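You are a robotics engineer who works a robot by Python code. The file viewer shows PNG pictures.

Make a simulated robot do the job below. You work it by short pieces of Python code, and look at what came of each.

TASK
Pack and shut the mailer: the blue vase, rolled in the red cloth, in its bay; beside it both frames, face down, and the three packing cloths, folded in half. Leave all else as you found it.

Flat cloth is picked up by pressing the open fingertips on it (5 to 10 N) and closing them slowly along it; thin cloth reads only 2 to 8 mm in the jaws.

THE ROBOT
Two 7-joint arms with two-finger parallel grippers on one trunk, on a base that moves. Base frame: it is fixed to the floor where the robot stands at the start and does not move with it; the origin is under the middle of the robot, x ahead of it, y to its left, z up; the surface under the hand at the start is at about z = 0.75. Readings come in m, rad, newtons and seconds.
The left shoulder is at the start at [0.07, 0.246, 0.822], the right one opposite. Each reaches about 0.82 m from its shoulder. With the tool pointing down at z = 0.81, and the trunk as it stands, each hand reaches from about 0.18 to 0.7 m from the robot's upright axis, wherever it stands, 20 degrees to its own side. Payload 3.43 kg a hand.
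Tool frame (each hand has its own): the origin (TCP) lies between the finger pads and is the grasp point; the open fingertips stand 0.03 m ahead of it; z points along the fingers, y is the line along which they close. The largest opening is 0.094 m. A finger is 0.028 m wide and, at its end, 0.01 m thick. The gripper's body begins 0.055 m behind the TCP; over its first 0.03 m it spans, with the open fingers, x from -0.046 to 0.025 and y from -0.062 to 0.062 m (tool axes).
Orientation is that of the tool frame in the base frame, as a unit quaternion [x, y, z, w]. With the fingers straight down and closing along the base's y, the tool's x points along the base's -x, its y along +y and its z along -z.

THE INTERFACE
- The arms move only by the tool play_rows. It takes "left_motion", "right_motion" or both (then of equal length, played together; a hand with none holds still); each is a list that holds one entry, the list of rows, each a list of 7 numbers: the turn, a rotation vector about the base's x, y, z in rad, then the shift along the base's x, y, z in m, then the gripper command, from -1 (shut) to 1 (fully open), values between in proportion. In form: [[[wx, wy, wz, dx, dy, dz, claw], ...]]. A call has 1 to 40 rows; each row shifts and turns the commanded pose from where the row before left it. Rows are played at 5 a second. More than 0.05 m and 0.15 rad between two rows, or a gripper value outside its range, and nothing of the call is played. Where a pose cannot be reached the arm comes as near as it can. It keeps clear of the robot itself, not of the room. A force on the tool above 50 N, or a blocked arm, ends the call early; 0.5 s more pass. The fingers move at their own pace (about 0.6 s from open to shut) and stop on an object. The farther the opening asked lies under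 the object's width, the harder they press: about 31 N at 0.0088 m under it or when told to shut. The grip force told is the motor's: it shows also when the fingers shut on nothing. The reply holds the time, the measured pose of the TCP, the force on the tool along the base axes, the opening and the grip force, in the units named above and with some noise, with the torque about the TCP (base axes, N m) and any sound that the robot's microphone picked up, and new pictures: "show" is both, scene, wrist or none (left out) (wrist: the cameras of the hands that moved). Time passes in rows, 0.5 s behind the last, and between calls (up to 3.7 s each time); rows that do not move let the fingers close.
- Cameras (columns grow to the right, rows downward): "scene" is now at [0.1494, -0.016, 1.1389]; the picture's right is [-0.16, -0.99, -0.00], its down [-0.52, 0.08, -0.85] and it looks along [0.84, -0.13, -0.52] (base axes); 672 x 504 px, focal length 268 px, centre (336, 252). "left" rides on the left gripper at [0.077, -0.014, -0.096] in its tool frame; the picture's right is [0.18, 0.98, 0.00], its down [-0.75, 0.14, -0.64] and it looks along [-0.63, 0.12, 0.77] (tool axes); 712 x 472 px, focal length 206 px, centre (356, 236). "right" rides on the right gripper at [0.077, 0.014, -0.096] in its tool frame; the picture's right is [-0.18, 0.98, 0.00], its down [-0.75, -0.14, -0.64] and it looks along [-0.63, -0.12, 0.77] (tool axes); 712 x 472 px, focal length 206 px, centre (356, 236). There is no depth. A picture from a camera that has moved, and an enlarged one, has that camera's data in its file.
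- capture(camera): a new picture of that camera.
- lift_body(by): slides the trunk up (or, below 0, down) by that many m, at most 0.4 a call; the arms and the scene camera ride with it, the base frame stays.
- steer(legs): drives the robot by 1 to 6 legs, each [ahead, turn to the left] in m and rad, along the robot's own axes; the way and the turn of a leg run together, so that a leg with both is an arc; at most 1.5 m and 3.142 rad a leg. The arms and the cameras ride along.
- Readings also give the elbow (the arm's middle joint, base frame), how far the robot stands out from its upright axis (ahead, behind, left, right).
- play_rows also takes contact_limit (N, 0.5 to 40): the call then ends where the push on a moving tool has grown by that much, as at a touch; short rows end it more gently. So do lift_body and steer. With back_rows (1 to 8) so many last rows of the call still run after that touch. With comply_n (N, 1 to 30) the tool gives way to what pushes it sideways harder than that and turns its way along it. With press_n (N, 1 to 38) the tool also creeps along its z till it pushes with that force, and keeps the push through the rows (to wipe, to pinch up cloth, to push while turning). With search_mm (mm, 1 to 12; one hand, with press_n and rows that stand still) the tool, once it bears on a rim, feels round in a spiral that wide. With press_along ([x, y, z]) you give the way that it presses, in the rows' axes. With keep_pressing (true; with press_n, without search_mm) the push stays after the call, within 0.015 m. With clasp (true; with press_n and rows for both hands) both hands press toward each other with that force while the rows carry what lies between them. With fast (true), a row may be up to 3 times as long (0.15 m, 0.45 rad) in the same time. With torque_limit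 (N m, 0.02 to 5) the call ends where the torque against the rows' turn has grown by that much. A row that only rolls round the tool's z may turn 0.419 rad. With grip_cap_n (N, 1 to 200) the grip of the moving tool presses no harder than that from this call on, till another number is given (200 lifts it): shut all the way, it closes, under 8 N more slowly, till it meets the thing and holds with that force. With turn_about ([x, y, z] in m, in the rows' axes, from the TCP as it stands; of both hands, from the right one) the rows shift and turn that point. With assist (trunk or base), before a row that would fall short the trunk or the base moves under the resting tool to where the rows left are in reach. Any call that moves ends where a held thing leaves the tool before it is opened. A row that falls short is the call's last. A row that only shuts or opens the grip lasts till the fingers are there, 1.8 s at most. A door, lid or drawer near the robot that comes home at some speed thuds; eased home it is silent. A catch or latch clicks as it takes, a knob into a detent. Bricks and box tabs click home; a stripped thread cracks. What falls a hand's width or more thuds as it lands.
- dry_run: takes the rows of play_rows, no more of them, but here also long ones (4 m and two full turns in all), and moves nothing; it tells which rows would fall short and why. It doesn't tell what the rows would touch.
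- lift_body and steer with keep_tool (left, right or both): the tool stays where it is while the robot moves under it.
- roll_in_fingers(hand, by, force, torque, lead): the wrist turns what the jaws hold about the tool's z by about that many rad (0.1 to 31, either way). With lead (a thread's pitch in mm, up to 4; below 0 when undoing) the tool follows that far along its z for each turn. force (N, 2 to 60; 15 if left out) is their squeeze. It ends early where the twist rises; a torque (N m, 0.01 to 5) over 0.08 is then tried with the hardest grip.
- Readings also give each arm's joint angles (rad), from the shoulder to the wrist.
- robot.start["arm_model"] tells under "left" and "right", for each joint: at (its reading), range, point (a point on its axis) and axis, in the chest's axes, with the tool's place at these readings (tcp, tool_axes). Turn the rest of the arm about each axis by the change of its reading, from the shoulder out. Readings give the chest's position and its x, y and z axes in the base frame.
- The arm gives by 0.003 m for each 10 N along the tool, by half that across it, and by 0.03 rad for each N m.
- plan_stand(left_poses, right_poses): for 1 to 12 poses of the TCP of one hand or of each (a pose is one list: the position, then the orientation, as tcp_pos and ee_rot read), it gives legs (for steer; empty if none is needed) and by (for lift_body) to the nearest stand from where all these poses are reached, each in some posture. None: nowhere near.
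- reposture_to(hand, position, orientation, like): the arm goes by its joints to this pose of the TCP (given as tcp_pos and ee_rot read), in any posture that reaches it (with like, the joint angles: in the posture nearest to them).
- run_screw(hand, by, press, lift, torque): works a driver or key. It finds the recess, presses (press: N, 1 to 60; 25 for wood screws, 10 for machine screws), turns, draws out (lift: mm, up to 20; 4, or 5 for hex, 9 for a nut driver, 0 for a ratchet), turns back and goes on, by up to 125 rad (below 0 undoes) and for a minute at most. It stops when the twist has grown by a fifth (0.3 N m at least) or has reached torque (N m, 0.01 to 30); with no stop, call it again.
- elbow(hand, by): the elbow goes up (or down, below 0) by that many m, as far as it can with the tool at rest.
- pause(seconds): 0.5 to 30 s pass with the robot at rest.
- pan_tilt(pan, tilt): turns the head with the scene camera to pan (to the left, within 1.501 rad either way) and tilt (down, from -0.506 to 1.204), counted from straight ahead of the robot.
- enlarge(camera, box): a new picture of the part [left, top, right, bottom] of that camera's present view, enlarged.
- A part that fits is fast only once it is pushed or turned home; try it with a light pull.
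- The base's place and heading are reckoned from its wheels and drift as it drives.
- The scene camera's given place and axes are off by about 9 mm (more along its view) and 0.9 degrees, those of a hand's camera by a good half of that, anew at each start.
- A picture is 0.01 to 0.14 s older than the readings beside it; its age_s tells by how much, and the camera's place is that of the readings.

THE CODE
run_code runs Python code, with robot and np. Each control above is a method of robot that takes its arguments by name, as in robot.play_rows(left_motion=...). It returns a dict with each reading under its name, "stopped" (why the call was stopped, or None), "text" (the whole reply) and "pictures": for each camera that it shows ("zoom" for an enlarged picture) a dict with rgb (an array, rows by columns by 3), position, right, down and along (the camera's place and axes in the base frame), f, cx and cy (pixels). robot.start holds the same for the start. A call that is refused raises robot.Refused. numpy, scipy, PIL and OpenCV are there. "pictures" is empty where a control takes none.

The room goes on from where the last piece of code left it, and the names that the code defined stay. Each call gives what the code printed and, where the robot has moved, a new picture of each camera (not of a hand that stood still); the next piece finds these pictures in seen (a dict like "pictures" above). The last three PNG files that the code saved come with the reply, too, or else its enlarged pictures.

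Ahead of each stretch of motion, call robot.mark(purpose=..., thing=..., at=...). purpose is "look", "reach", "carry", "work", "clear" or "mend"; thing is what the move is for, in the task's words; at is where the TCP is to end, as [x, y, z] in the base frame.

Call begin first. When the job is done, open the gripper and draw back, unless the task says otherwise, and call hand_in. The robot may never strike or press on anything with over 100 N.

Request:
begin()

```text
The code runs in /workdir/runs/start0.
clock: 0.0
left_tcp_pos: [0.4149, 0.0855, 0.9058]
left_ee_rot: [0.0, 1.0, 0.0, 0.0]
left_ft_force: [0.0, 0.0, 0.0]
left_moment: [0.0, 0.0, 0.0]
left_finger_gap: 0.094
left_gripper_force: 0.0
left_joint angles: [2.96, 0.199, 0.654, 1.648, 0.283, -1.772, 1.21]
left_elbow: [0.145, 0.286, 1.101]
right_tcp_pos: [0.3651, -0.2151, 0.8986]
right_ee_rot: [-0.001, 1.0, 0.0, 0.001]
right_ft_force: [0.0, 0.0, 0.0]
right_moment: [0.0, 0.0, 0.0]
right_finger_gap: 0.094
right_gripper_force: 0.1
right_joint angles: [2.96, 0.829, 0.81, 1.96, 0.017, -2.084, 1.534]
right_elbow: [0.128, -0.445, 1.026]
trunk travel left (down, up): [-0.402, 0.438]
robot x, y, heading: [0.0004, 0.0006, 0.002]
stands out: [0.47, 0.27, 0.36, 0.52]
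chest position: [0.0001, -0.0001, 0.822]
chest axes: [[1.0, 0.0, -0.0001], [0.0, 1.0, 0.0001], [0.0001, -0.0001, 1.0]]
head pan, tilt: [-0.159, 0.553]
at 0 s; pictures: scene, right, left
```

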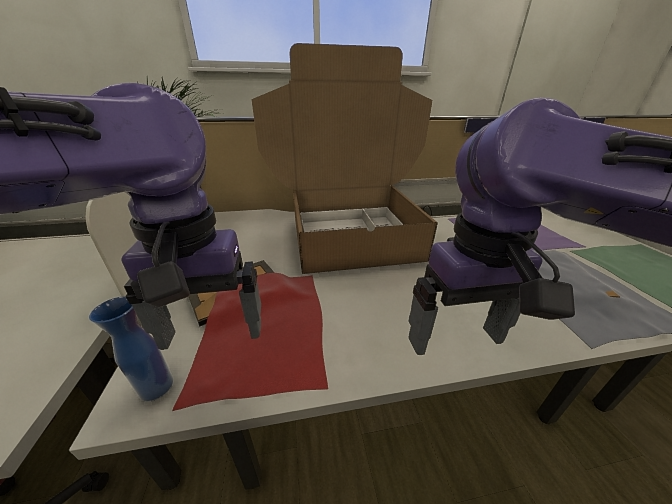

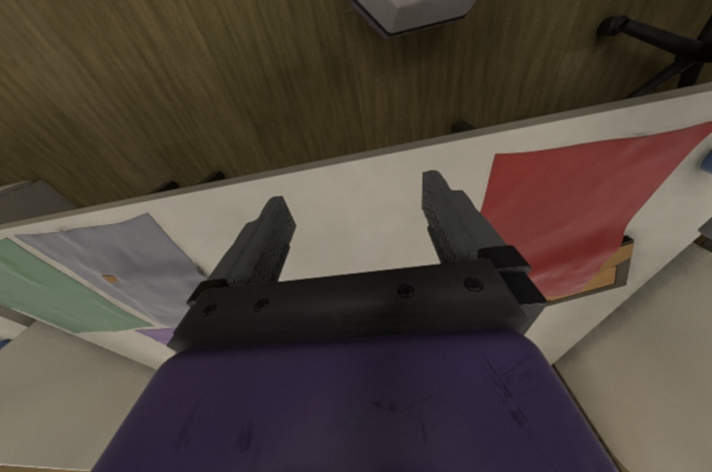

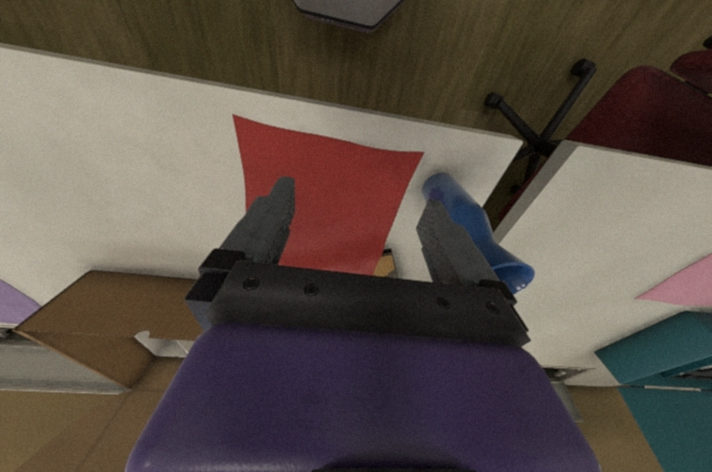

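```python
import numpy as np
from PIL import Image
print(robot.start.keys())
print(robot.start['arm_model'])
for k,v in robot.start['pictures'].items():
    print(k,{a:(b if a!='rgb' else b.shape) for a,b in v.items()})
z1=robot.enlarge(camera='scene',box=[240,30,460,290])
z2=robot.enlarge(camera='scene',box=[70,230,350,440])
z3=robot.enlarge(camera='scene',box=[480,200,672,360])
print(z1['text'])
```

```text
dict_keys(['stopped', 'text', 'clock', 'left_tcp_pos', 'left_ee_rot', 'left_ft_force', 'left_moment', 'left_finger_gap', 'left_gripper_force', 'left_joint angles', 'left_elbow', 'right_tcp_pos', 'right_ee_rot', 'right_ft_force', 'right_moment', 'right_finger_gap', 'right_gripper_force', 'right_joint angles', 'right_elbow', 'trunk travel left (down, up)', 'robot x, y, heading', 'stands out', 'chest position', 'chest axes', 'head pan, tilt', 'pictures', 'arm_model'])
{'left': {'at': [2.96078, 0.19844, 0.65537, 1.64829, 0.28187, -1.77203, 1.20986], 'range': [[-1.15192, 2.96706], [-0.40143, 2.56563], [-2.56563, 2.56563], [0.03491, 2.51327], [-2.86234, 2.86234], [-2.86234, 2.86234], [-3.00197, 3.00197]], 'point': [[0.0699, 0.1771, 0.0001], [0.0699, 0.2463, 0.0001], [0.0852, 0.2635, 0.0838], [0.1447, 0.2857, 0.2786], [0.2359, 0.2248, 0.2964], [0.4145, 0.0859, 0.2739], [0.4146, 0.0858, 0.2189]], 'axis': [[0.0, -1.0, 0.0001], [-0.9837, 0.0, 0.1798], [-0.1763, -0.1972, -0.9644], [0.5714, 0.7773, -0.2634], [-0.7855, 0.6109, 0.0989], [-0.8108, -0.3047, 0.4997], [-0.001, 0.001, 1.0]], 'slides': [False, False, False, False, False, False, False], 'tcp': [0.4147, 0.0857, 0.0839], 'tool_axes': [[-1.0, 0.0006, -0.0009], [0.0006, 1.0, -0.001], [0.001, -0.001, -1.0]]}, 'right': {'at': [2.96008, 0.82851, 0.80931, 1.95983, 0.01763, -2.08305, 1.53467], 'range': [[-1.15192, 2.96706], [-0.40143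, 2.56563], [-2.56563, 2.56563], [0.03491, 2.51327], [-2.86234, 2.86234], [-2.86234, 2.86234], [-3.00197, 3.00197]], 'point': [[0.0699, -0.177, 0.0001], [0.0699, -0.2462, 0.0001], [0.0805, -0.3102, 0.0579], [0.1282, -0.4451, 0.2045], [0.2121, -0.3814, 0.2399], [0.3646, -0.2149, 0.2667], [0.3647, -0.2149, 0.2117]], 'axis': [[0.0, -1.0, 0.0001], [0.9836, 0.0, -0.1804], [0.122, -0.7369, 0.6649], [-0.6202, 0.4664, 0.6307], [0.6707, 0.7322, 0.1181], [0.8662, -0.03, -0.4987], [0.0016, -0.0005, -1.0]], 'slides': [False, False, False, False, False, False, False], 'tcp': [0.3649, -0.215, 0.0767], 'tool_axes': [[-1.0, -0.0018, -0.0016], [-0.0018, 1.0, -0.0005], [0.0016, -0.0005, -1.0]]}}
scene {'position': array([ 0.1494, -0.016 ,  1.1389]), 'right': array([-1.581e-01, -9.874e-01, -1.000e-04]), 'down': array([-0.5183,  0.083 , -0.8512]), 'along': array([ 0.8405, -0.1345, -0.5249]), 'f': 267.8, 'cx': 336.0, 'cy': 252.0, 'age_s': 0.022, 'rgb': (504, 672, 3)}
right {'position': array([ 0.2877, -0.201 ,  0.9947]), 'right': array([ 1.838e-01,  9.829e-01, -1.000e-04]), 'down': array([ 0.7522, -0.1406,  0.6437]), 'along': array([ 0.6328, -0.1184, -0.7653]), 'f': 206.0, 'cx': 356.0, 'cy': 236.0, 'age_s': 0.037, 'rgb': (472, 712, 3)}
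left {'position': array([0.3376, 0.0715, 1.0018]), 'right': array([-0.1819,  0.9833, -0.0014]), 'down': array([0.7529, 0.1402, 0.643 ]), 'along': array([ 0.6325,  0.1159, -0.7658]), 'f': 206.0, 'cx': 356.0, 'cy': 236.0, 'age_s': 0.038, 'rgb': (472, 712, 3)}
1.94 times; it has an f, cx and cy of its own
at 0 s; pictures: 002_zoom.png, 003_zoom.png, 004_zoom.png
```

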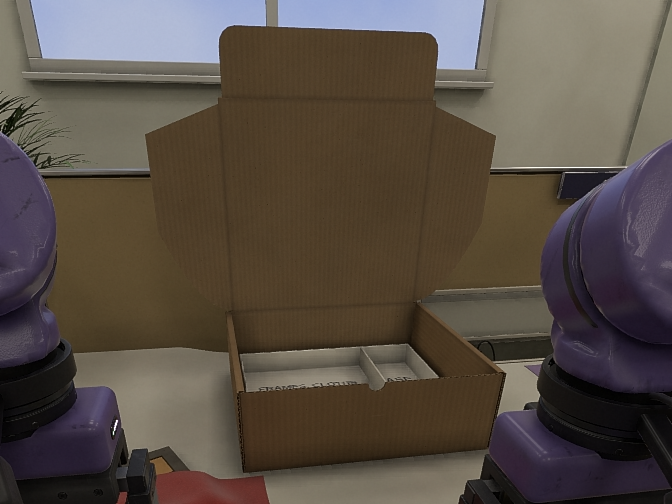

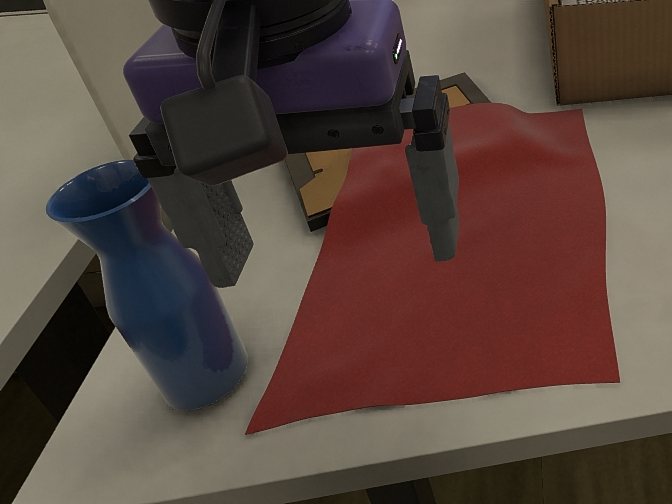

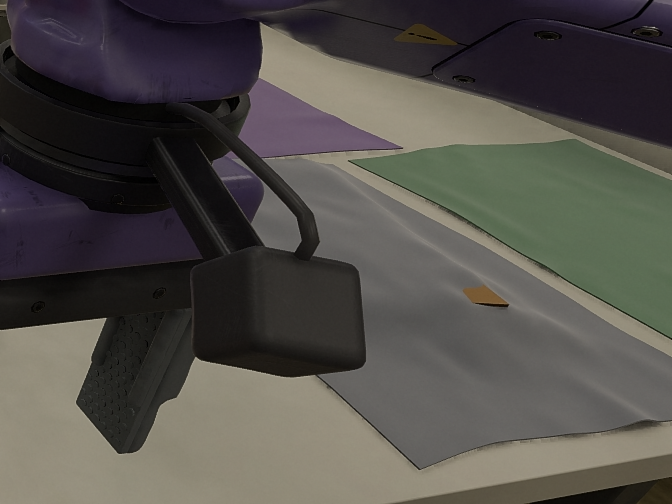

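```python
robot.mark(purpose='look',thing='packing cloths and frames',at=[0.3651,-0.2151,0.8986])
def save(p,name):
    Image.fromarray(np.asarray(p['rgb']).astype(np.uint8)).save(name)
r=robot.pan_tilt(pan=-0.85,tilt=0.62)
pR=r['pictures']['scene']; save(pR,'a_right.png')
print({a:(b if a!='rgb' else b.shape) for a,b in pR.items()})
r=robot.pan_tilt(pan=0.55,tilt=0.62)
pL=r['pictures']['scene']; save(pL,'a_left.png')
print({a:(b if a!='rgb' else b.shape) for a,b in pL.items()})
```

```text
{'position': array([ 0.1148, -0.0739,  1.1322]), 'right': array([-0.7514, -0.6598,  0.    ]), 'down': array([-0.3835,  0.4368, -0.8137]), 'along': array([ 0.5369, -0.6114, -0.5813]), 'f': 267.8, 'cx': 336.0, 'cy': 252.0, 'age_s': 0.053, 'rgb': (504, 672, 3)}
{'position': array([0.1338, 0.0512, 1.1322]), 'right': array([ 5.223e-01, -8.527e-01, -1.000e-04]), 'down': array([-0.4957, -0.3035, -0.8138]), 'along': array([ 0.6939,  0.4251, -0.5812]), 'f': 267.8, 'cx': 336.0, 'cy': 252.0, 'age_s': 0.022, 'rgb': (504, 672, 3)}
at 3 s; pictures: scene, a_right.png, a_left.png
```

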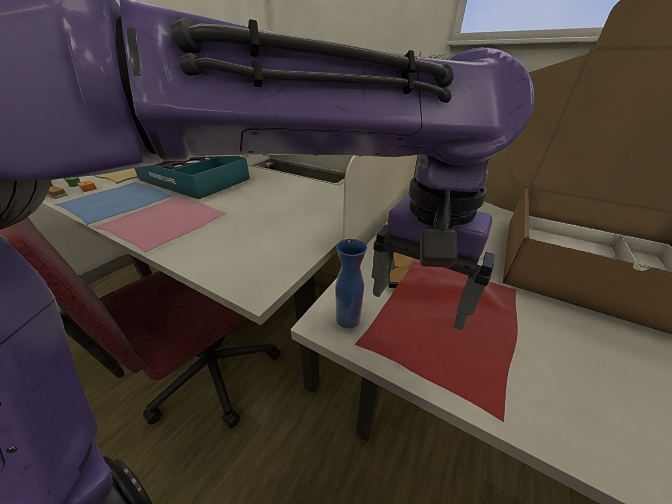

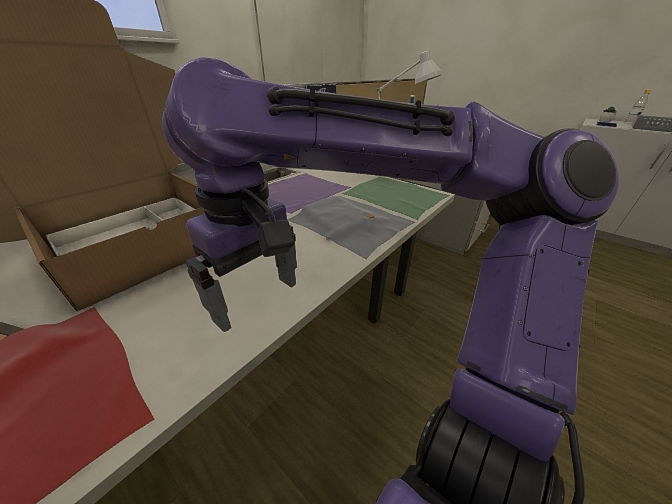

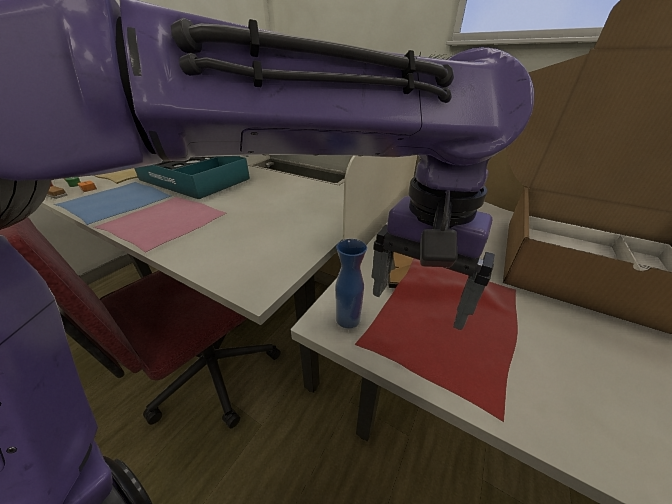

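```python
z1=robot.enlarge(camera='scene',box=[30,130,270,270])
z2=robot.enlarge(camera='scene',box=[130,140,260,210])
z3=robot.enlarge(camera='scene',box=[320,220,530,430])
```

```text
at 3 s; pictures: 008_zoom.png, 009_zoom.png, 010_zoom.png
```

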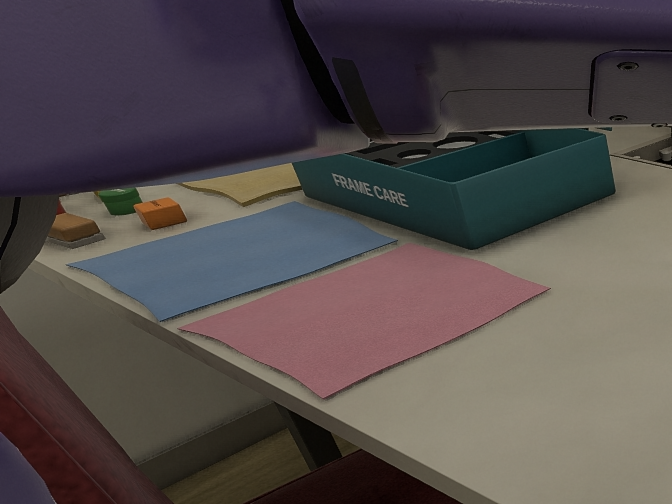

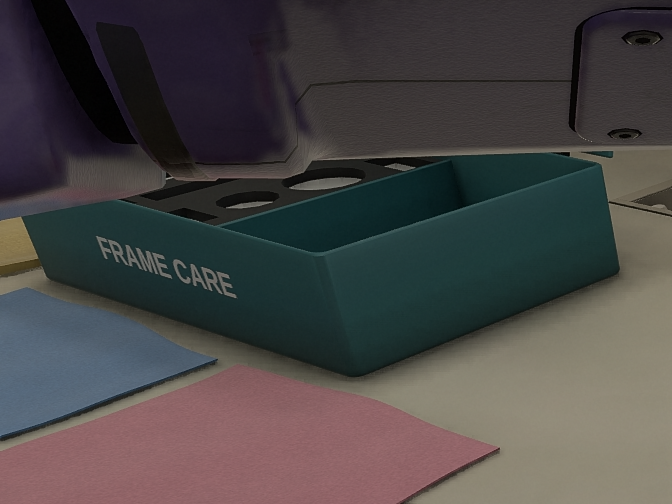

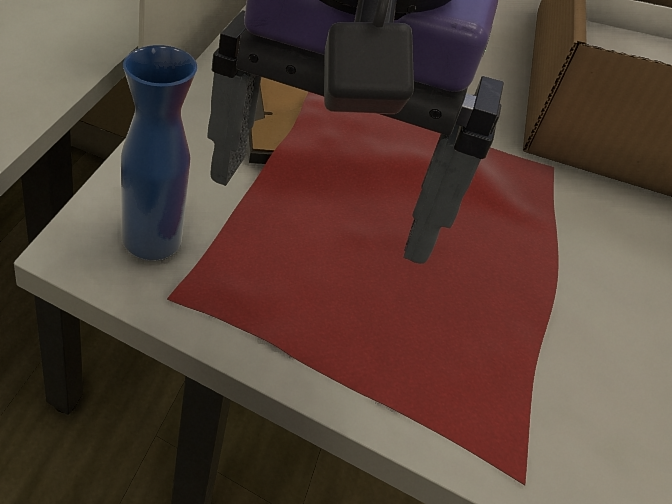

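```python
import cv2
from scipy.spatial.transform import Rotation as Rot
np.set_printoptions(precision=4,suppress=True)
def ray(p,u,v):
    d=np.array(p['along'])+np.array(p['right'])*(u-p['cx'])/p['f']+np.array(p['down'])*(v-p['cy'])/p['f']
    return np.array(p['position']),d/np.linalg.norm(d)
def onz(p,u,v,z=0.75):
    o,d=ray(p,u,v); return o+d*(z-o[2])/d[2]
def proj(p,X):
    X=np.asarray(X,float)-np.array(p['position'])
    a=X@np.array(p['along'])
    return np.stack([p['cx']+p['f']*(X@np.array(p['right']))/a,p['cy']+p['f']*(X@np.array(p['down']))/a],-1)
def tri(*obs):
    A=np.zeros((3,3));b=np.zeros(3)
    for p,u,v in obs:
        o,d=ray(p,u,v);M=np.eye(3)-np.outer(d,d);A+=M;b+=M@o
    X=np.linalg.solve(A,b)
    return X,[float(np.linalg.norm(np.cross(X-ray(p,u,v)[0],ray(p,u,v)[1]))) for p,u,v in obs]
def ortho(p,xr,yr,z=0.75,res=0.001,name=None,grid=0.05):
    xs=np.arange(xr[1],xr[0],-res);ys=np.arange(yr[1],yr[0],-res)
    Y,X=np.meshgrid(ys,xs)
    P=np.stack([X,Y,np.full_like(X,z)],-1)
    uv=proj(p,P).astype(np.float32)
    a=(P-np.array(p['position']))@np.array(p['along'])
    uv[a<=0.01]=-10
    im=cv2.remap(np.asarray(p['rgb']).astype(np.uint8),uv[...,0],uv[...,1],cv2.INTER_CUBIC)
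    im=np.ascontiguousarray(im)
    if grid:
        ov=im.copy()
        for x in np.arange(np.ceil(xr[0]/grid)*grid,xr[1],grid):
            r=int(round((xr[1]-x)/res));cv2.line(ov,(0,r),(im.shape[1],r),(255,255,0),1)
        for y in np.arange(np.ceil(yr[0]/grid)*grid,yr[1],grid):
            c=int(round((yr[1]-y)/res));cv2.line(ov,(c,0),(c,im.shape[0]),(255,255,0),1)
        im=cv2.addWeighted(ov,0.25,im,0.75,0)
        for x in np.arange(np.ceil(xr[0]/grid)*grid,xr[1],grid):
            r=int(round((xr[1]-x)/res));cv2.putText(im,'%.2f'%x,(2,r-2),0,0.38,(0,255,255),1)
        for y in np.arange(np.ceil(yr[0]/grid)*grid,yr[1],grid):
            c=int(round((yr[1]-y)/res));cv2.putText(im,'%.2f'%y,(c+2,10),0,0.33,(0,255,255),1)
    if name: Image.fromarray(im).save(name)
    return im
p0=robot.start['pictures']['scene']
ortho(p0,(0.25,1.1),(-1.2,0.5),res=0.0015,name='o0.png',grid=0.1)
ortho(pR,(0.25,1.1),(-1.4,0.3),res=0.0015,name='o1.png',grid=0.1)
ortho(robot.start['pictures']['right'],(0.25,1.1),(-1.4,0.3),res=0.0015,name='o2.png',grid=0.1);
```

```text
at 3 s; pictures: o0.png, o1.png, o2.png
```

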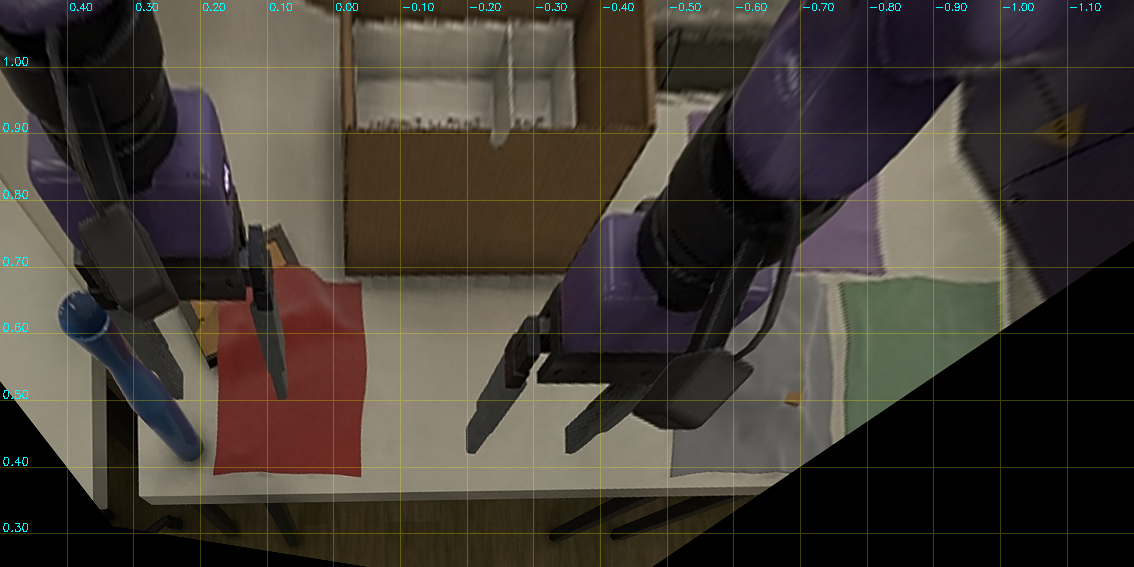

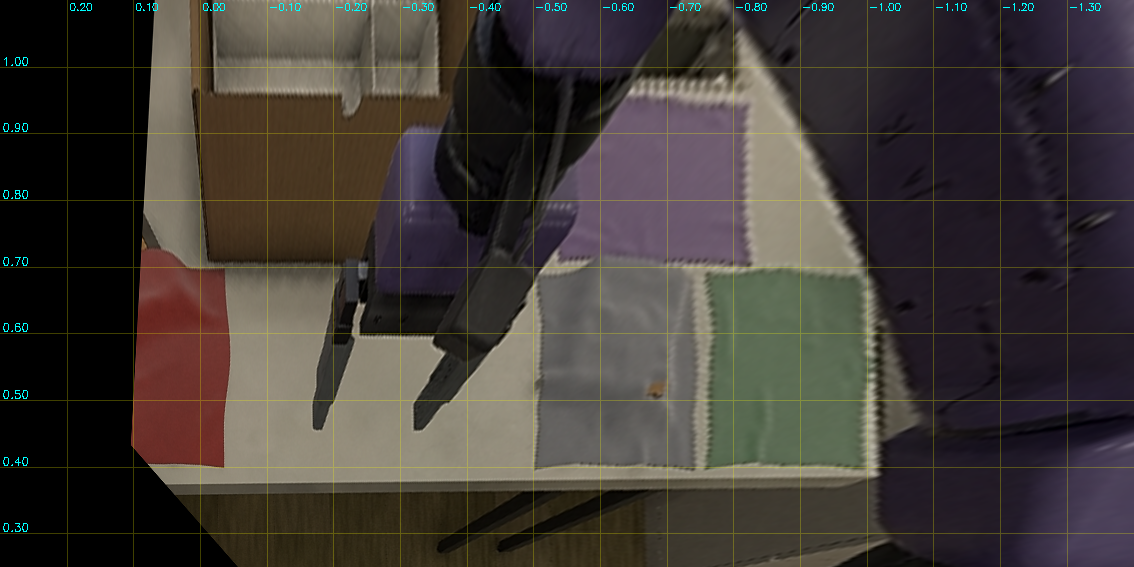

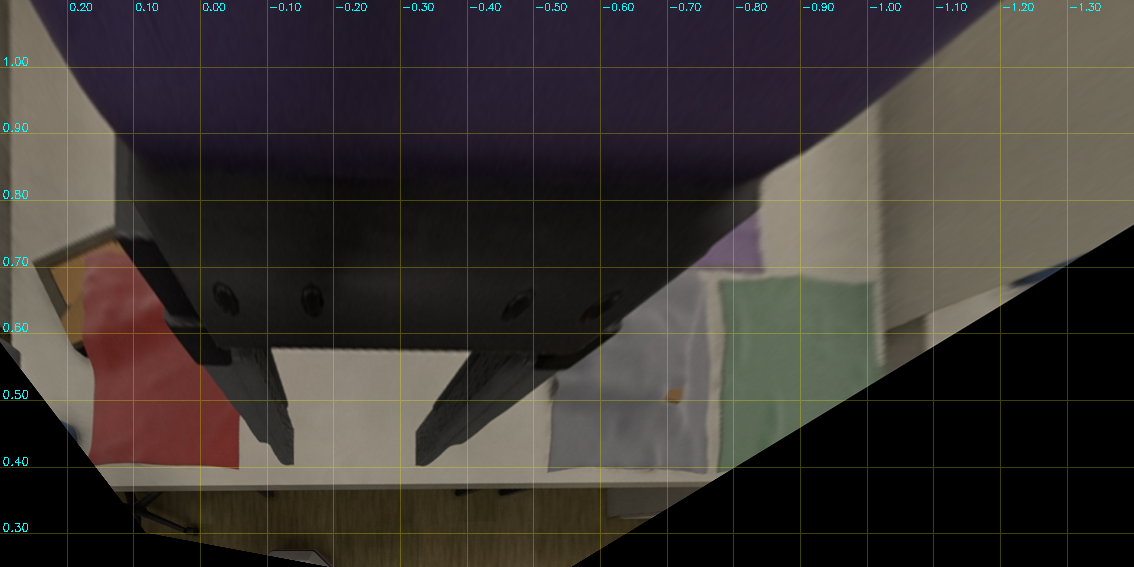

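```python
robot.mark(purpose='look',thing='mailer',at=[0.4149,0.0855,1.2058])
r=robot.lift_body(by=0.30)
print(r['text'])
r=robot.pan_tilt(pan=-0.2,tilt=0.85)
pA=r['pictures']['scene']
print({a:(b if a!='rgb' else b.shape) for a,b in pA.items()})
```

```text
clock: 7.7
left_tcp_pos: [0.4154, 0.0856, 1.2054]
left_ee_rot: [0.0, 1.0, 0.0, 0.0]
left_ft_force: [0.0, 0.0, 0.1]
left_moment: [0.01, -0.03, -0.01]
left_finger_gap: 0.094
left_gripper_force: 0.0
left_joint angles: [2.958, 0.199, 0.656, 1.648, 0.279, -1.772, 1.21]
left_elbow: [0.145, 0.286, 1.4]
right_tcp_pos: [0.3653, -0.215, 1.1982]
right_ee_rot: [-0.001, 1.0, 0.0, 0.001]
right_ft_force: [-0.3, 0.2, -0.4]
right_moment: [-0.04, -0.05, -0.01]
right_finger_gap: 0.094
right_gripper_force: 0.0
right_joint angles: [2.96, 0.827, 0.808, 1.96, 0.017, -2.08, 1.532]
right_elbow: [0.128, -0.445, 1.327]
trunk travel left (down, up): [-0.702, 0.138]
robot x, y, heading: [0.0004, 0.0006, 0.002]
stands out: [0.47, 0.27, 0.36, 0.52]
chest position: [0.0001, 0.0, 1.122]
chest axes: [[1.0, 0.0, -0.0001], [0.0, 1.0, 0.0], [0.0001, 0.0, 1.0]]
head pan, tilt: [0.55, 0.62]
{'position': array([ 0.135 , -0.0175,  1.4109]), 'right': array([-0.2001, -0.9798, -0.0001]), 'down': array([-0.7356,  0.1502, -0.6605]), 'along': array([ 0.6472, -0.1321, -0.7508]), 'f': 267.8, 'cx': 336.0, 'cy': 252.0, 'age_s': 0.042, 'rgb': (504, 672, 3)}
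at 9 s; pictures: scene, right, left
```

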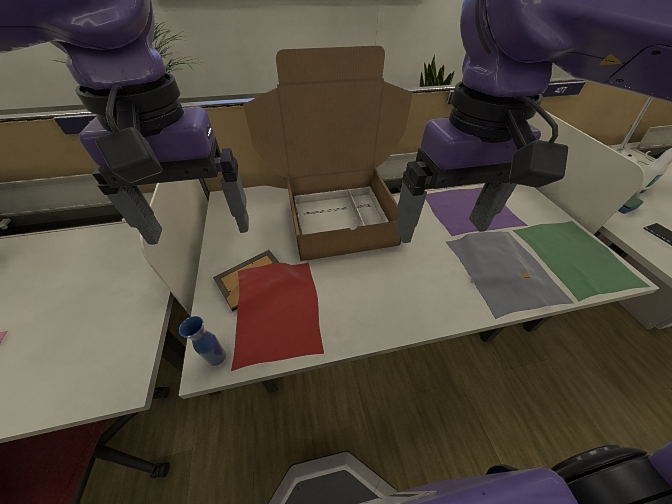

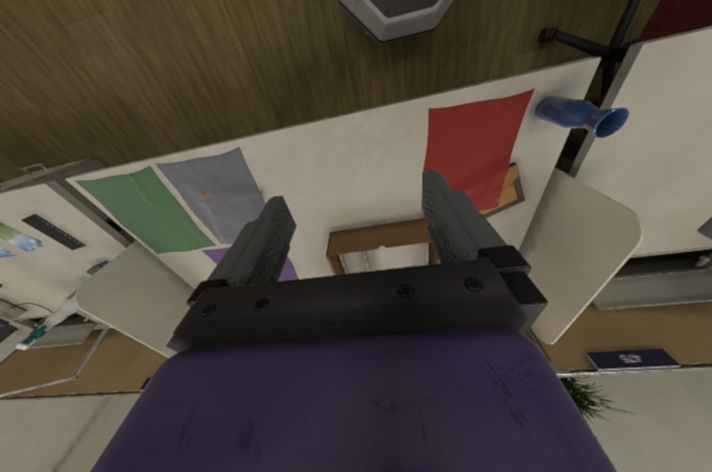

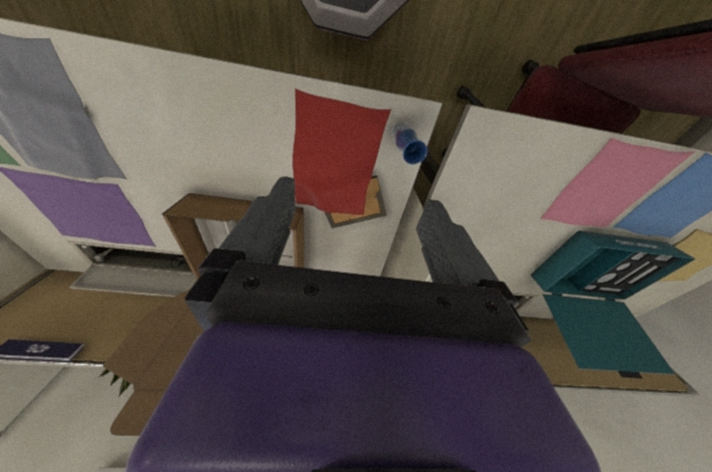

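```python
zA1=robot.enlarge(camera='scene',box=[275,160,415,265])['pictures']['zoom']
zA2=robot.enlarge(camera='scene',box=[170,235,350,385])['pictures']['zoom']
zA3=robot.enlarge(camera='scene',box=[430,210,600,330])['pictures']['zoom']
```

```text
at 9 s; pictures: 014_zoom.png, 015_zoom.png, 016_zoom.png
```

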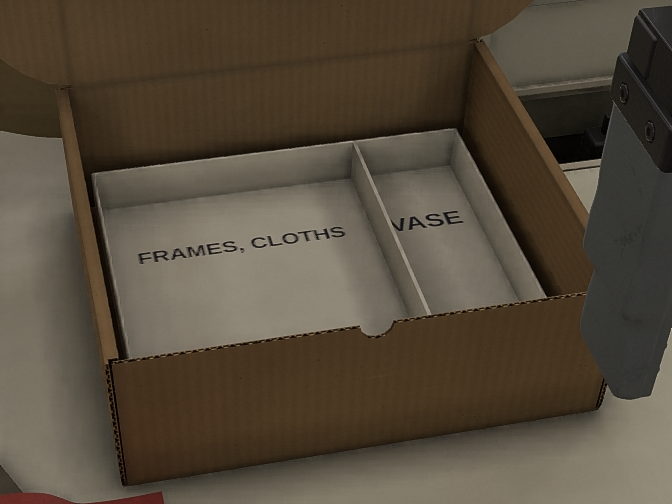

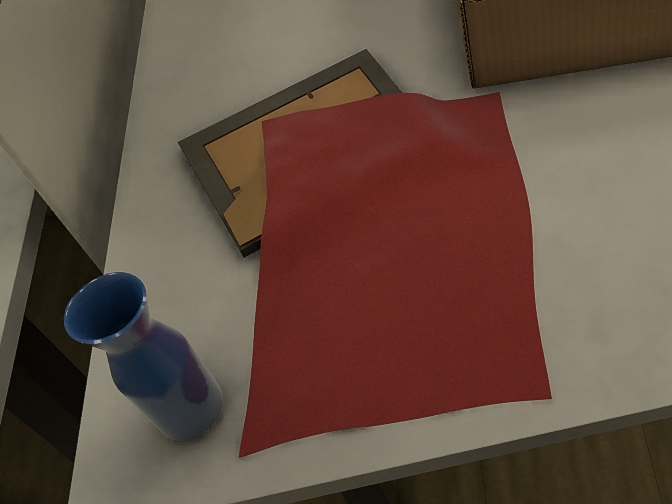

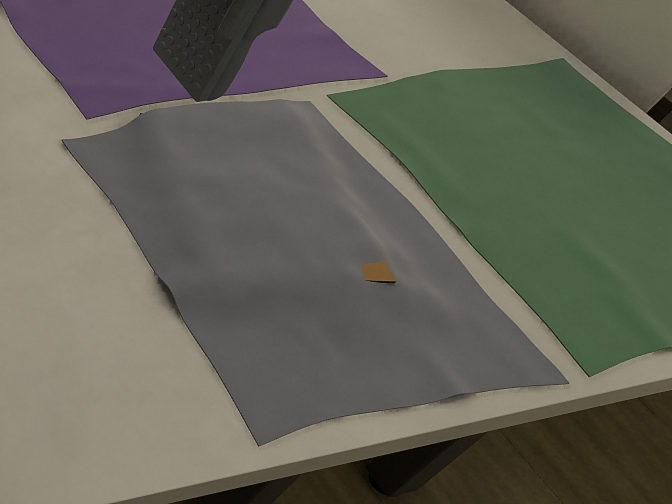

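```python
zA4=robot.enlarge(camera='scene',box=[235,35,425,185])['pictures']['zoom']
zA5=robot.enlarge(camera='scene',box=[285,195,355,265])['pictures']['zoom']
zA6=robot.enlarge(camera='scene',box=[340,185,410,255])['pictures']['zoom']
```

```text
at 9 s; pictures: 017_zoom.png, 018_zoom.png, 019_zoom.png
```

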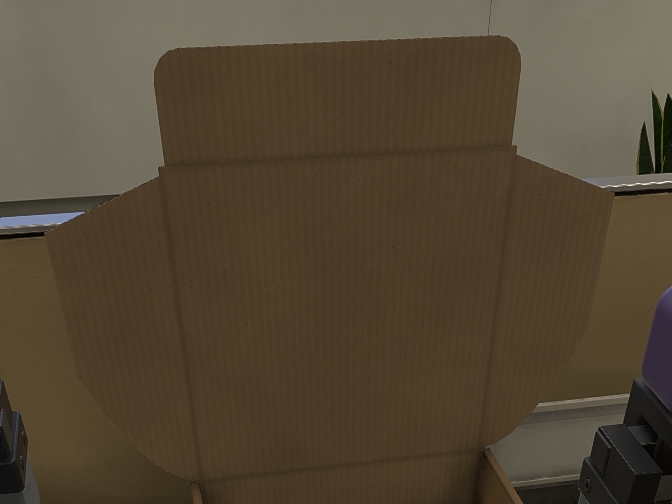

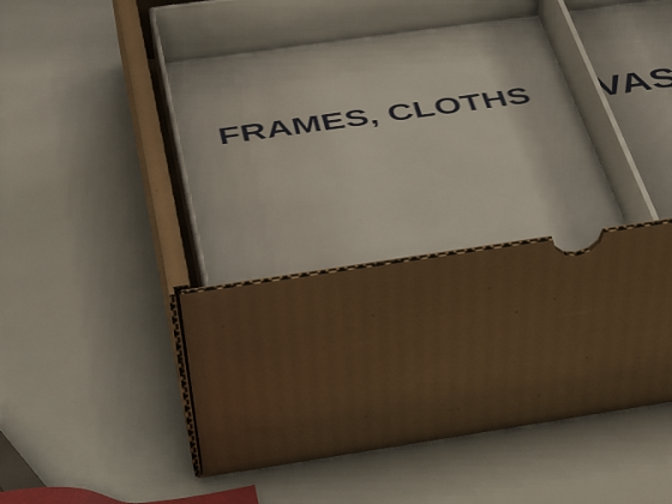

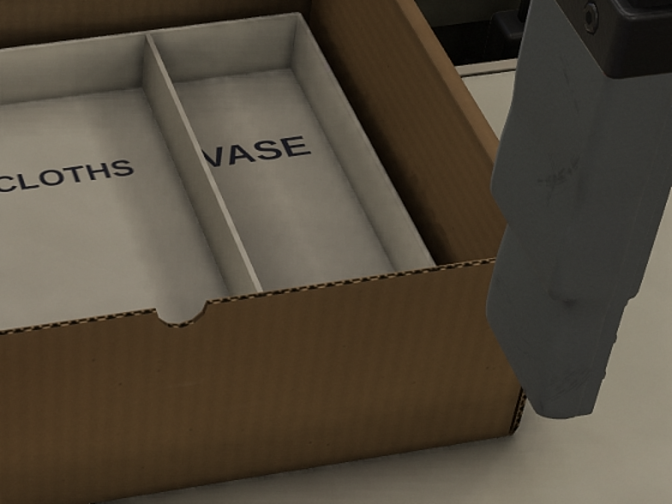

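```python
import os,glob,json
print(os.getcwd(),sorted(os.listdir('.')))
im=Image.open(sorted(glob.glob('*002_zoom.png'))[0]) if glob.glob('*002_zoom.png') else None
print(im.info if im else None)
print({a:(b if a!='rgb' else b.shape) for a,b in zA1.items()})
```

```text
/workdir/runs/start0 ['.link', '.mark', '.new', '.shown', 'a_left.png', 'a_right.png', 'now.json', 'o0.png', 'o1.png', 'o2.png', 'pics', 'printed.txt']
None
{'position': array([ 0.135 , -0.0175,  1.4109]), 'right': array([-0.2001, -0.9798, -0.0001]), 'down': array([-0.7356,  0.1502, -0.6605]), 'along': array([ 0.6472, -0.1321, -0.7508]), 'f': 1285.3, 'cx': 292.8, 'cy': 441.6, 'age_s': 0.042, 'rgb': (504, 672, 3)}
at 9 s; pictures: none, as the robot has not moved
```

```python
print(sorted(os.listdir('pics')))
im=Image.open('pics/002_zoom.png'); print(im.info)
```

```text
['000_left.json', '000_left.png', '000_right.json', '000_right.png', '000_scene.json', '000_scene.png', '001_left.json', '001_left.png', '001_right.json', '001_right.png', '001_scene.json', '001_scene.png', '002_zoom.json', '002_zoom.png', '003_zoom.json', '003_zoom.png', '004_zoom.json', '004_zoom.png', '005_scene.json', '005_scene.png', '006_scene.json', '006_scene.png', '007_left.json', '007_left.png', '007_right.json', '007_right.png', '007_scene.json', '007_scene.png', '008_zoom.json', '008_zoom.png', '009_zoom.json', '009_zoom.png', '010_zoom.json', '010_zoom.png', '012_scene.json', '012_scene.png', '013_left.json', '013_left.png', '013_right.json', '013_right.png', '013_scene.json', '013_scene.png', '014_zoom.json', '014_zoom.png', '015_zoom.json', '015_zoom.png', '016_zoom.json', '016_zoom.png', '017_zoom.json', '017_zoom.png', '018_zoom.json', '018_zoom.png', '019_zoom.json', '019_zoom.png']
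{}
at 9 s; pictures: none, as the robot has not moved
```

```python
def load(n):
    f=glob.glob('pics/%03d_*.json'%n) if isinstance(n,int) else ['pics/'+n+'.json']
    d=json.load(open(f[0])); d['rgb']=np.array(Image.open(f[0][:-5]+'.png').convert('RGB'))
    for k in ['position','right','down','along']: d[k]=np.array(d[k])
    return d
print({k:v for k,v in load(2).items() if k!='rgb'})
P={n:load(n) for n in [2,3,4,10,14,15,16,17,18,19]}
P['p0']=p0;P['pR']=pR;P['pL']=pL;P['pA']=pA
P['R0']=robot.start['pictures']['right'];P['L0']=robot.start['pictures']['left']
P['R1']=load('013_right');P['L1']=load('013_left')
camof=lambda k:'right' if str(k).startswith('R') else 'left' if str(k).startswith('L') else 'scene'
obs={
'box_fbl':[(2,243,472),(14,123,486),(3,557,104),(10,524,151),(15,475,88),('pR',77,309)],
'box_ftl':[(2,238,392),(14,108,361),(10,578,42),('pR',43,261)],
'box_ftr':[(2,505,372),(14,589,293),('L0',16,328)],
'box_fbr':[(2,489,447),(14,600,408),('L0',91,270)],
'box_btl':[(2,228,312),(14,61,89),(17,192,483)],
'box_btr':[(2,419,302),(14,478,40),(17,487,447)],
'lid_tl':[(2,218,98),(17,159,167)],
'lid_tr':[(2,436,100),(17,516,146)],
'wing_l':[(2,146,134),(17,45,232)],
'wing_r':[(2,496,135),(17,615,193)],
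'tray_bl':[(2,241,355),(14,93,173)],
'tray_br':[(2,407,344),(14,457,128)],
'tray_bd':[(2,361,347),(14,355,142)],
'red_fl':[(3,245,434),(10,167,299),(15,239,457),('L0',424,152),('L1',391,110),('R1',534,90)],
'red_fr':[(3,620,382),(10,526,485),(15,551,399),('pR',153,419),('L0',232,114),('R0',496,154),('L1',295,90),('R1',428,109)],
'red_br':[(3,583,109),(10,554,168),(15,500,93),('pR',96,308)],
'f1_br':[(3,465,73),(15,366,49)],
'f1_bl':[(15,178,142),('R0',627,284),('L1',386,214),('R1',524,199)],
'grey_fl':[(4,420,468),(16,259,446),('pR',366,259),('R0',149,212),('R1',240,147),('L1',49,38)],
'green_bl':[(4,349,160),(16,327,96)],
'green_br':[(4,575,140),(16,564,59)],
'purp_fr':[(4,402,148),(16,388,76)],
'easel':[(4,508,305),(16,395,282)],
'tab_fl':[('p0',69,449),('pL',291,329),('pA',179,395),('L0',523,140),('L1',441,102),('R1',602,57)],
}
from scipy.optimize import least_squares
def corr(p,e):
    R=np.stack([p['right'],p['down'],p['along']],1)
    R2=R@Rot.from_rotvec(e[3:]).as_matrix()
    q=dict(p);q['position']=np.array(p['position'])+R@e[:3];q['right'],q['down'],q['along']=R2.T
    return q
names=list(obs)
X0=np.array([tri(*[(P[k],u,v) for k,u,v in obs[n]])[0] for n in names])
def res(x):
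    E={'scene':x[:6],'left':x[6:12],'right':x[12:18]};X=x[18:].reshape(-1,3);r=[]
    for i,n in enumerate(names):
        for k,u,v in obs[n]:
            q=corr(P[k],E[camof(k)]); s=1.5 if isinstance(k,int) else 1.0
            r+=list((proj(q,X[i])-[u,v])/s)
    r+=list(x[:3]/0.006)+list(x[3:6]/0.01)+list(x[6:9]/0.003)+list(x[9:12]/0.005)+list(x[12:15]/0.003)+list(x[15:18]/0.005)
    zs=[X[names.index(n)][2] for n in ['box_fbl','box_fbr','red_fl','red_fr','red_br','grey_fl','green_bl','green_br','purp_fr','tab_fl']]
    r+=list((np.array(zs)-np.mean(zs))/0.0015)
    return np.array(r)
s=least_squares(res,np.r_[np.zeros(18),X0.ravel()],loss='soft_l1')
print(s.x[:18].reshape(3,6),np.sqrt(np.mean(s.fun**2)))
ERR={'scene':s.x[:6],'left':s.x[6:12],'right':s.x[12:18]}
for n,X,x0 in zip(names,s.x[18:].reshape(-1,3),X0): print(n,X,x0)
```

```text
{'position': array([ 0.1494, -0.016 ,  1.1389]), 'right': array([-0.1581, -0.9874, -0.0001]), 'down': array([-0.5183,  0.083 , -0.8512]), 'along': array([ 0.8405, -0.1345, -0.5249]), 'f': 519.1, 'cx': 308.9, 'cy': 430.3, 'age_s': 0.022}
[[ 0.0082 -0.0005  0.0109  0.0177  0.0083 -0.0038]
 [-0.001   0.0008 -0.0046  0.0022 -0.007   0.0092]
 [-0.0003  0.0015  0.0006 -0.0038 -0.0025 -0.0074]] 1.1277863898147842
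box_fbl [ 0.7072 -0.0347  0.7486] [ 0.6709 -0.0189  0.766 ]
box_ftl [ 0.7104 -0.0363  0.861 ] [ 0.6786 -0.0221  0.871 ]
box_ftr [ 0.6965 -0.3439  0.8734] [ 0.6833 -0.3286  0.8695]
box_fbr [ 0.7146 -0.3735  0.748 ] [ 0.6985 -0.3508  0.7506]
box_btl [ 1.0112 -0.0321  0.8618] [ 1.004  -0.0139  0.8513]
box_btr [ 1.0179 -0.3649  0.863 ] [ 1.0095 -0.3493  0.8499]
lid_tl [ 1.0118 -0.0406  1.1619] [ 1.0117 -0.0263  1.1533]
lid_tr [ 1.0106 -0.3537  1.1635] [ 1.0094 -0.3419  1.1516]
wing_l [1.0099 0.0623 1.1185] [1.0089 0.0778 1.1106]
wing_r [ 1.0144 -0.4588  1.1196] [ 1.0116 -0.4463  1.1063]
tray_bl [ 1.0071 -0.0485  0.7859] [ 0.9985 -0.0304  0.7749]
tray_br [ 1.0086 -0.3516  0.7884] [ 0.9975 -0.3333  0.7762]
tray_bd [ 1.0028 -0.2628  0.7901] [ 0.9923 -0.245   0.7784]
red_fl [0.4026 0.165  0.7475] [0.4039 0.1814 0.7249]
red_fr [ 0.3997 -0.0565  0.7474] [ 0.3981 -0.0479  0.7403]
red_br [ 0.6962 -0.0594  0.7477] [ 0.6572 -0.0429  0.7662]
f1_br [0.7696 0.0617 0.7573] [0.7591 0.0802 0.7508]
f1_bl [0.6824 0.2271 0.762 ] [0.6837 0.2384 0.7549]
grey_fl [ 0.3994 -0.5278  0.7483] [ 0.3992 -0.5253  0.7368]
green_bl [ 0.7028 -0.7991  0.7485] [ 0.6861 -0.7754  0.7416]
green_br [ 0.7048 -1.0537  0.7481] [ 0.6919 -1.0335  0.7352]
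purp_fr [ 0.7163 -0.8723  0.7481] [ 0.7028 -0.8526  0.737 ]
easel [ 0.4952 -0.6984  0.7646] [ 0.4809 -0.6783  0.7605]
tab_fl [0.3699 0.273  0.7504] [0.3681 0.2943 0.7303]
at 9 s; pictures: none, as the robot has not moved
```

```python
import time
t=time.time()
r=robot.pan_tilt(pan=-0.1,tilt=1.2)
print(time.time()-t)
pB=r['pictures']['scene']
D=[0,1,0,0]
print(robot.plan_stand(left_poses=[[0.76,-0.15,0.82]+D],right_poses=[[0.96,-0.15,0.82]+D]))
print(robot.plan_stand(right_poses=[[0.86,-0.307,0.79]+D]))
```

```text
1.2760114669799805
{'stopped': None, 'text': 'legs: [[0.0, -0.197], [0.3824, 0.0], [0.0, 0.459]]\nby: -0.1', 'legs': [[0.0, -0.197], [0.3824, 0.0], [0.0, 0.459]], 'by': -0.1, 'pictures': {}}
{'stopped': None, 'text': 'legs: [[0.0, -0.244], [0.3092, 0.0], [0.0, 0.244]]\nby: -0.1', 'legs': [[0.0, -0.244], [0.3092, 0.0], [0.0, 0.244]], 'by': -0.1, 'pictures': {}}
at 10 s; pictures: scene
```

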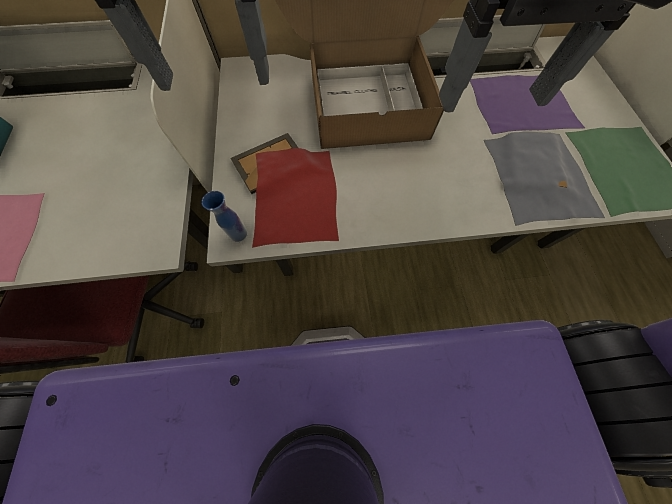

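```python
zB1=robot.enlarge(camera='scene',box=[185,175,275,250])['pictures']['zoom']
zB2=robot.enlarge(camera='scene',box=[220,120,320,200])['pictures']['zoom']
C=lambda p,c='scene':corr(p,ERR[c])
ortho(C(pB),(0.3,1.15),(-1.15,0.4),z=0.75,res=0.00125,name='o0.png',grid=0.05)
save(zB1,'z1.png');save(zB2,'z2.png')
```

```text
at 10 s; pictures: o0.png, z1.png, z2.png
```

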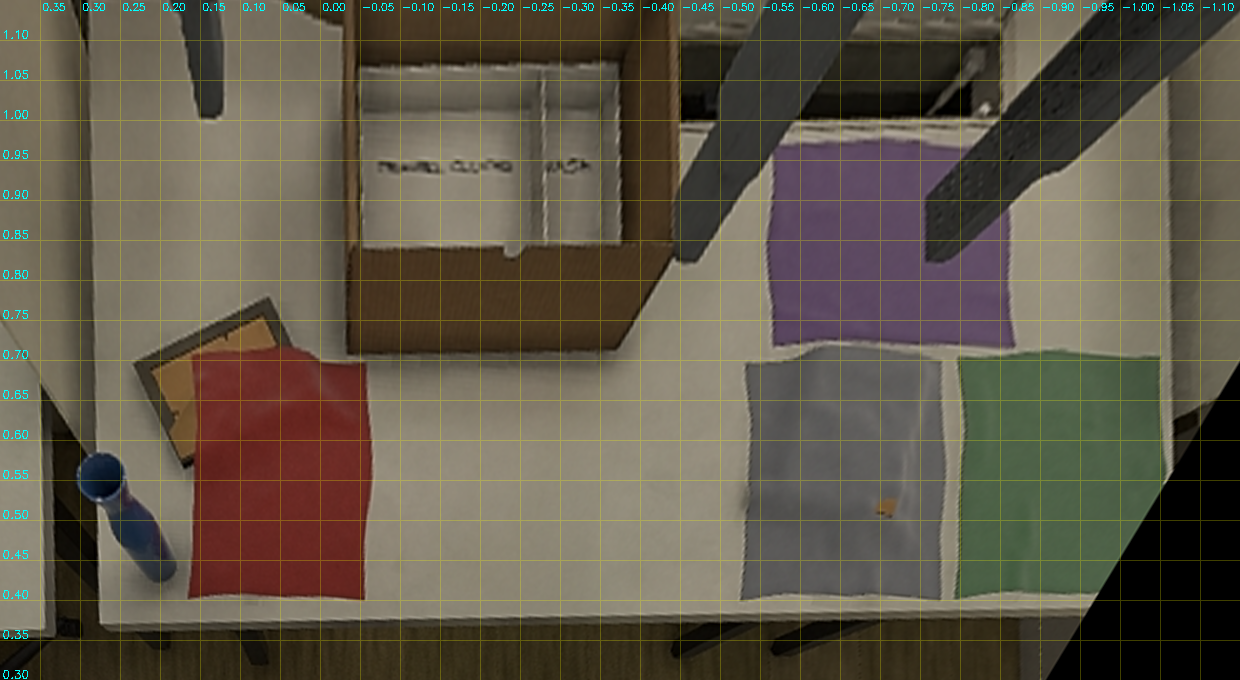

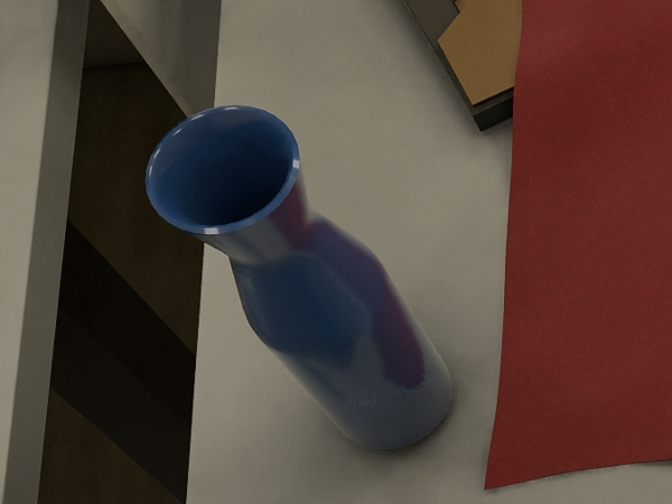

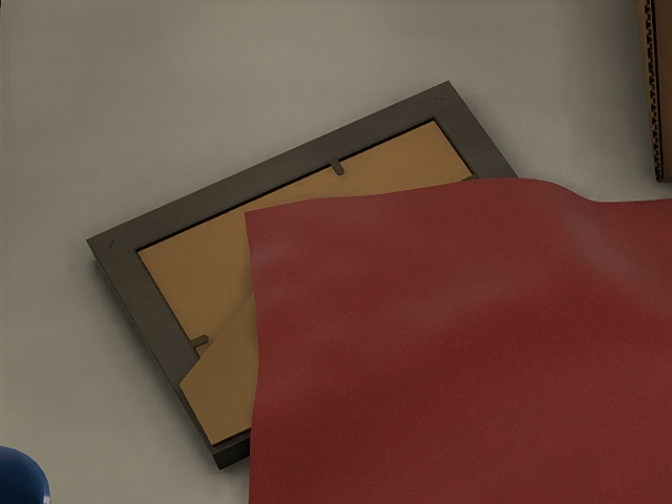

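```python
rimc=tri((C(P[3]),103,190),(C(P[10]),161,66),(C(P[15]),106,308),(C(zB1),223,170))
print(rimc)
vx,vy,vz=rimc[0]
prof=[(0,0.021),(0.005,0.023),(0.04,0.024),(0.085,0.0245),(0.115,0.016),(vz-0.749,0.0235)]
def overlay(p,curves,col=(255,255,0)):
    im=np.ascontiguousarray(np.asarray(p['rgb']).astype(np.uint8)).copy()
    for c in curves:
        uv=proj(p,np.array(c))
        cv2.polylines(im,[np.round(uv*8).astype(np.int32)],False,col,1,cv2.LINE_AA,3)
    return im
th=np.linspace(0,2*np.pi,50)
cur=[np.stack([vx+r*np.cos(th),vy+r*np.sin(th),0*th+0.749+h],1) for h,r in prof]
ims=[overlay(C(p),cur) for p in [P[3],P[10],P[15],zB1]]
Image.fromarray(np.vstack([np.hstack(ims[:2]),np.hstack(ims[2:])])).save('o0.png')
for u,v in [(86,240),(449,81),(213,455),(220,470)]: print(onz(C(zB2),u,v,0.763))
```

```text
(array([0.4425, 0.1998, 0.9065]), [0.0002718815762702649, 0.0008366773529496766, 0.00010339116226918745, 0.0006899600672448669])
[0.6827 0.2283 0.763 ]
[0.7639 0.0608 0.763 ]
[0.5599 0.1683 0.763 ]
[0.552  0.1652 0.763 ]
at 10 s; pictures: o0.png
```

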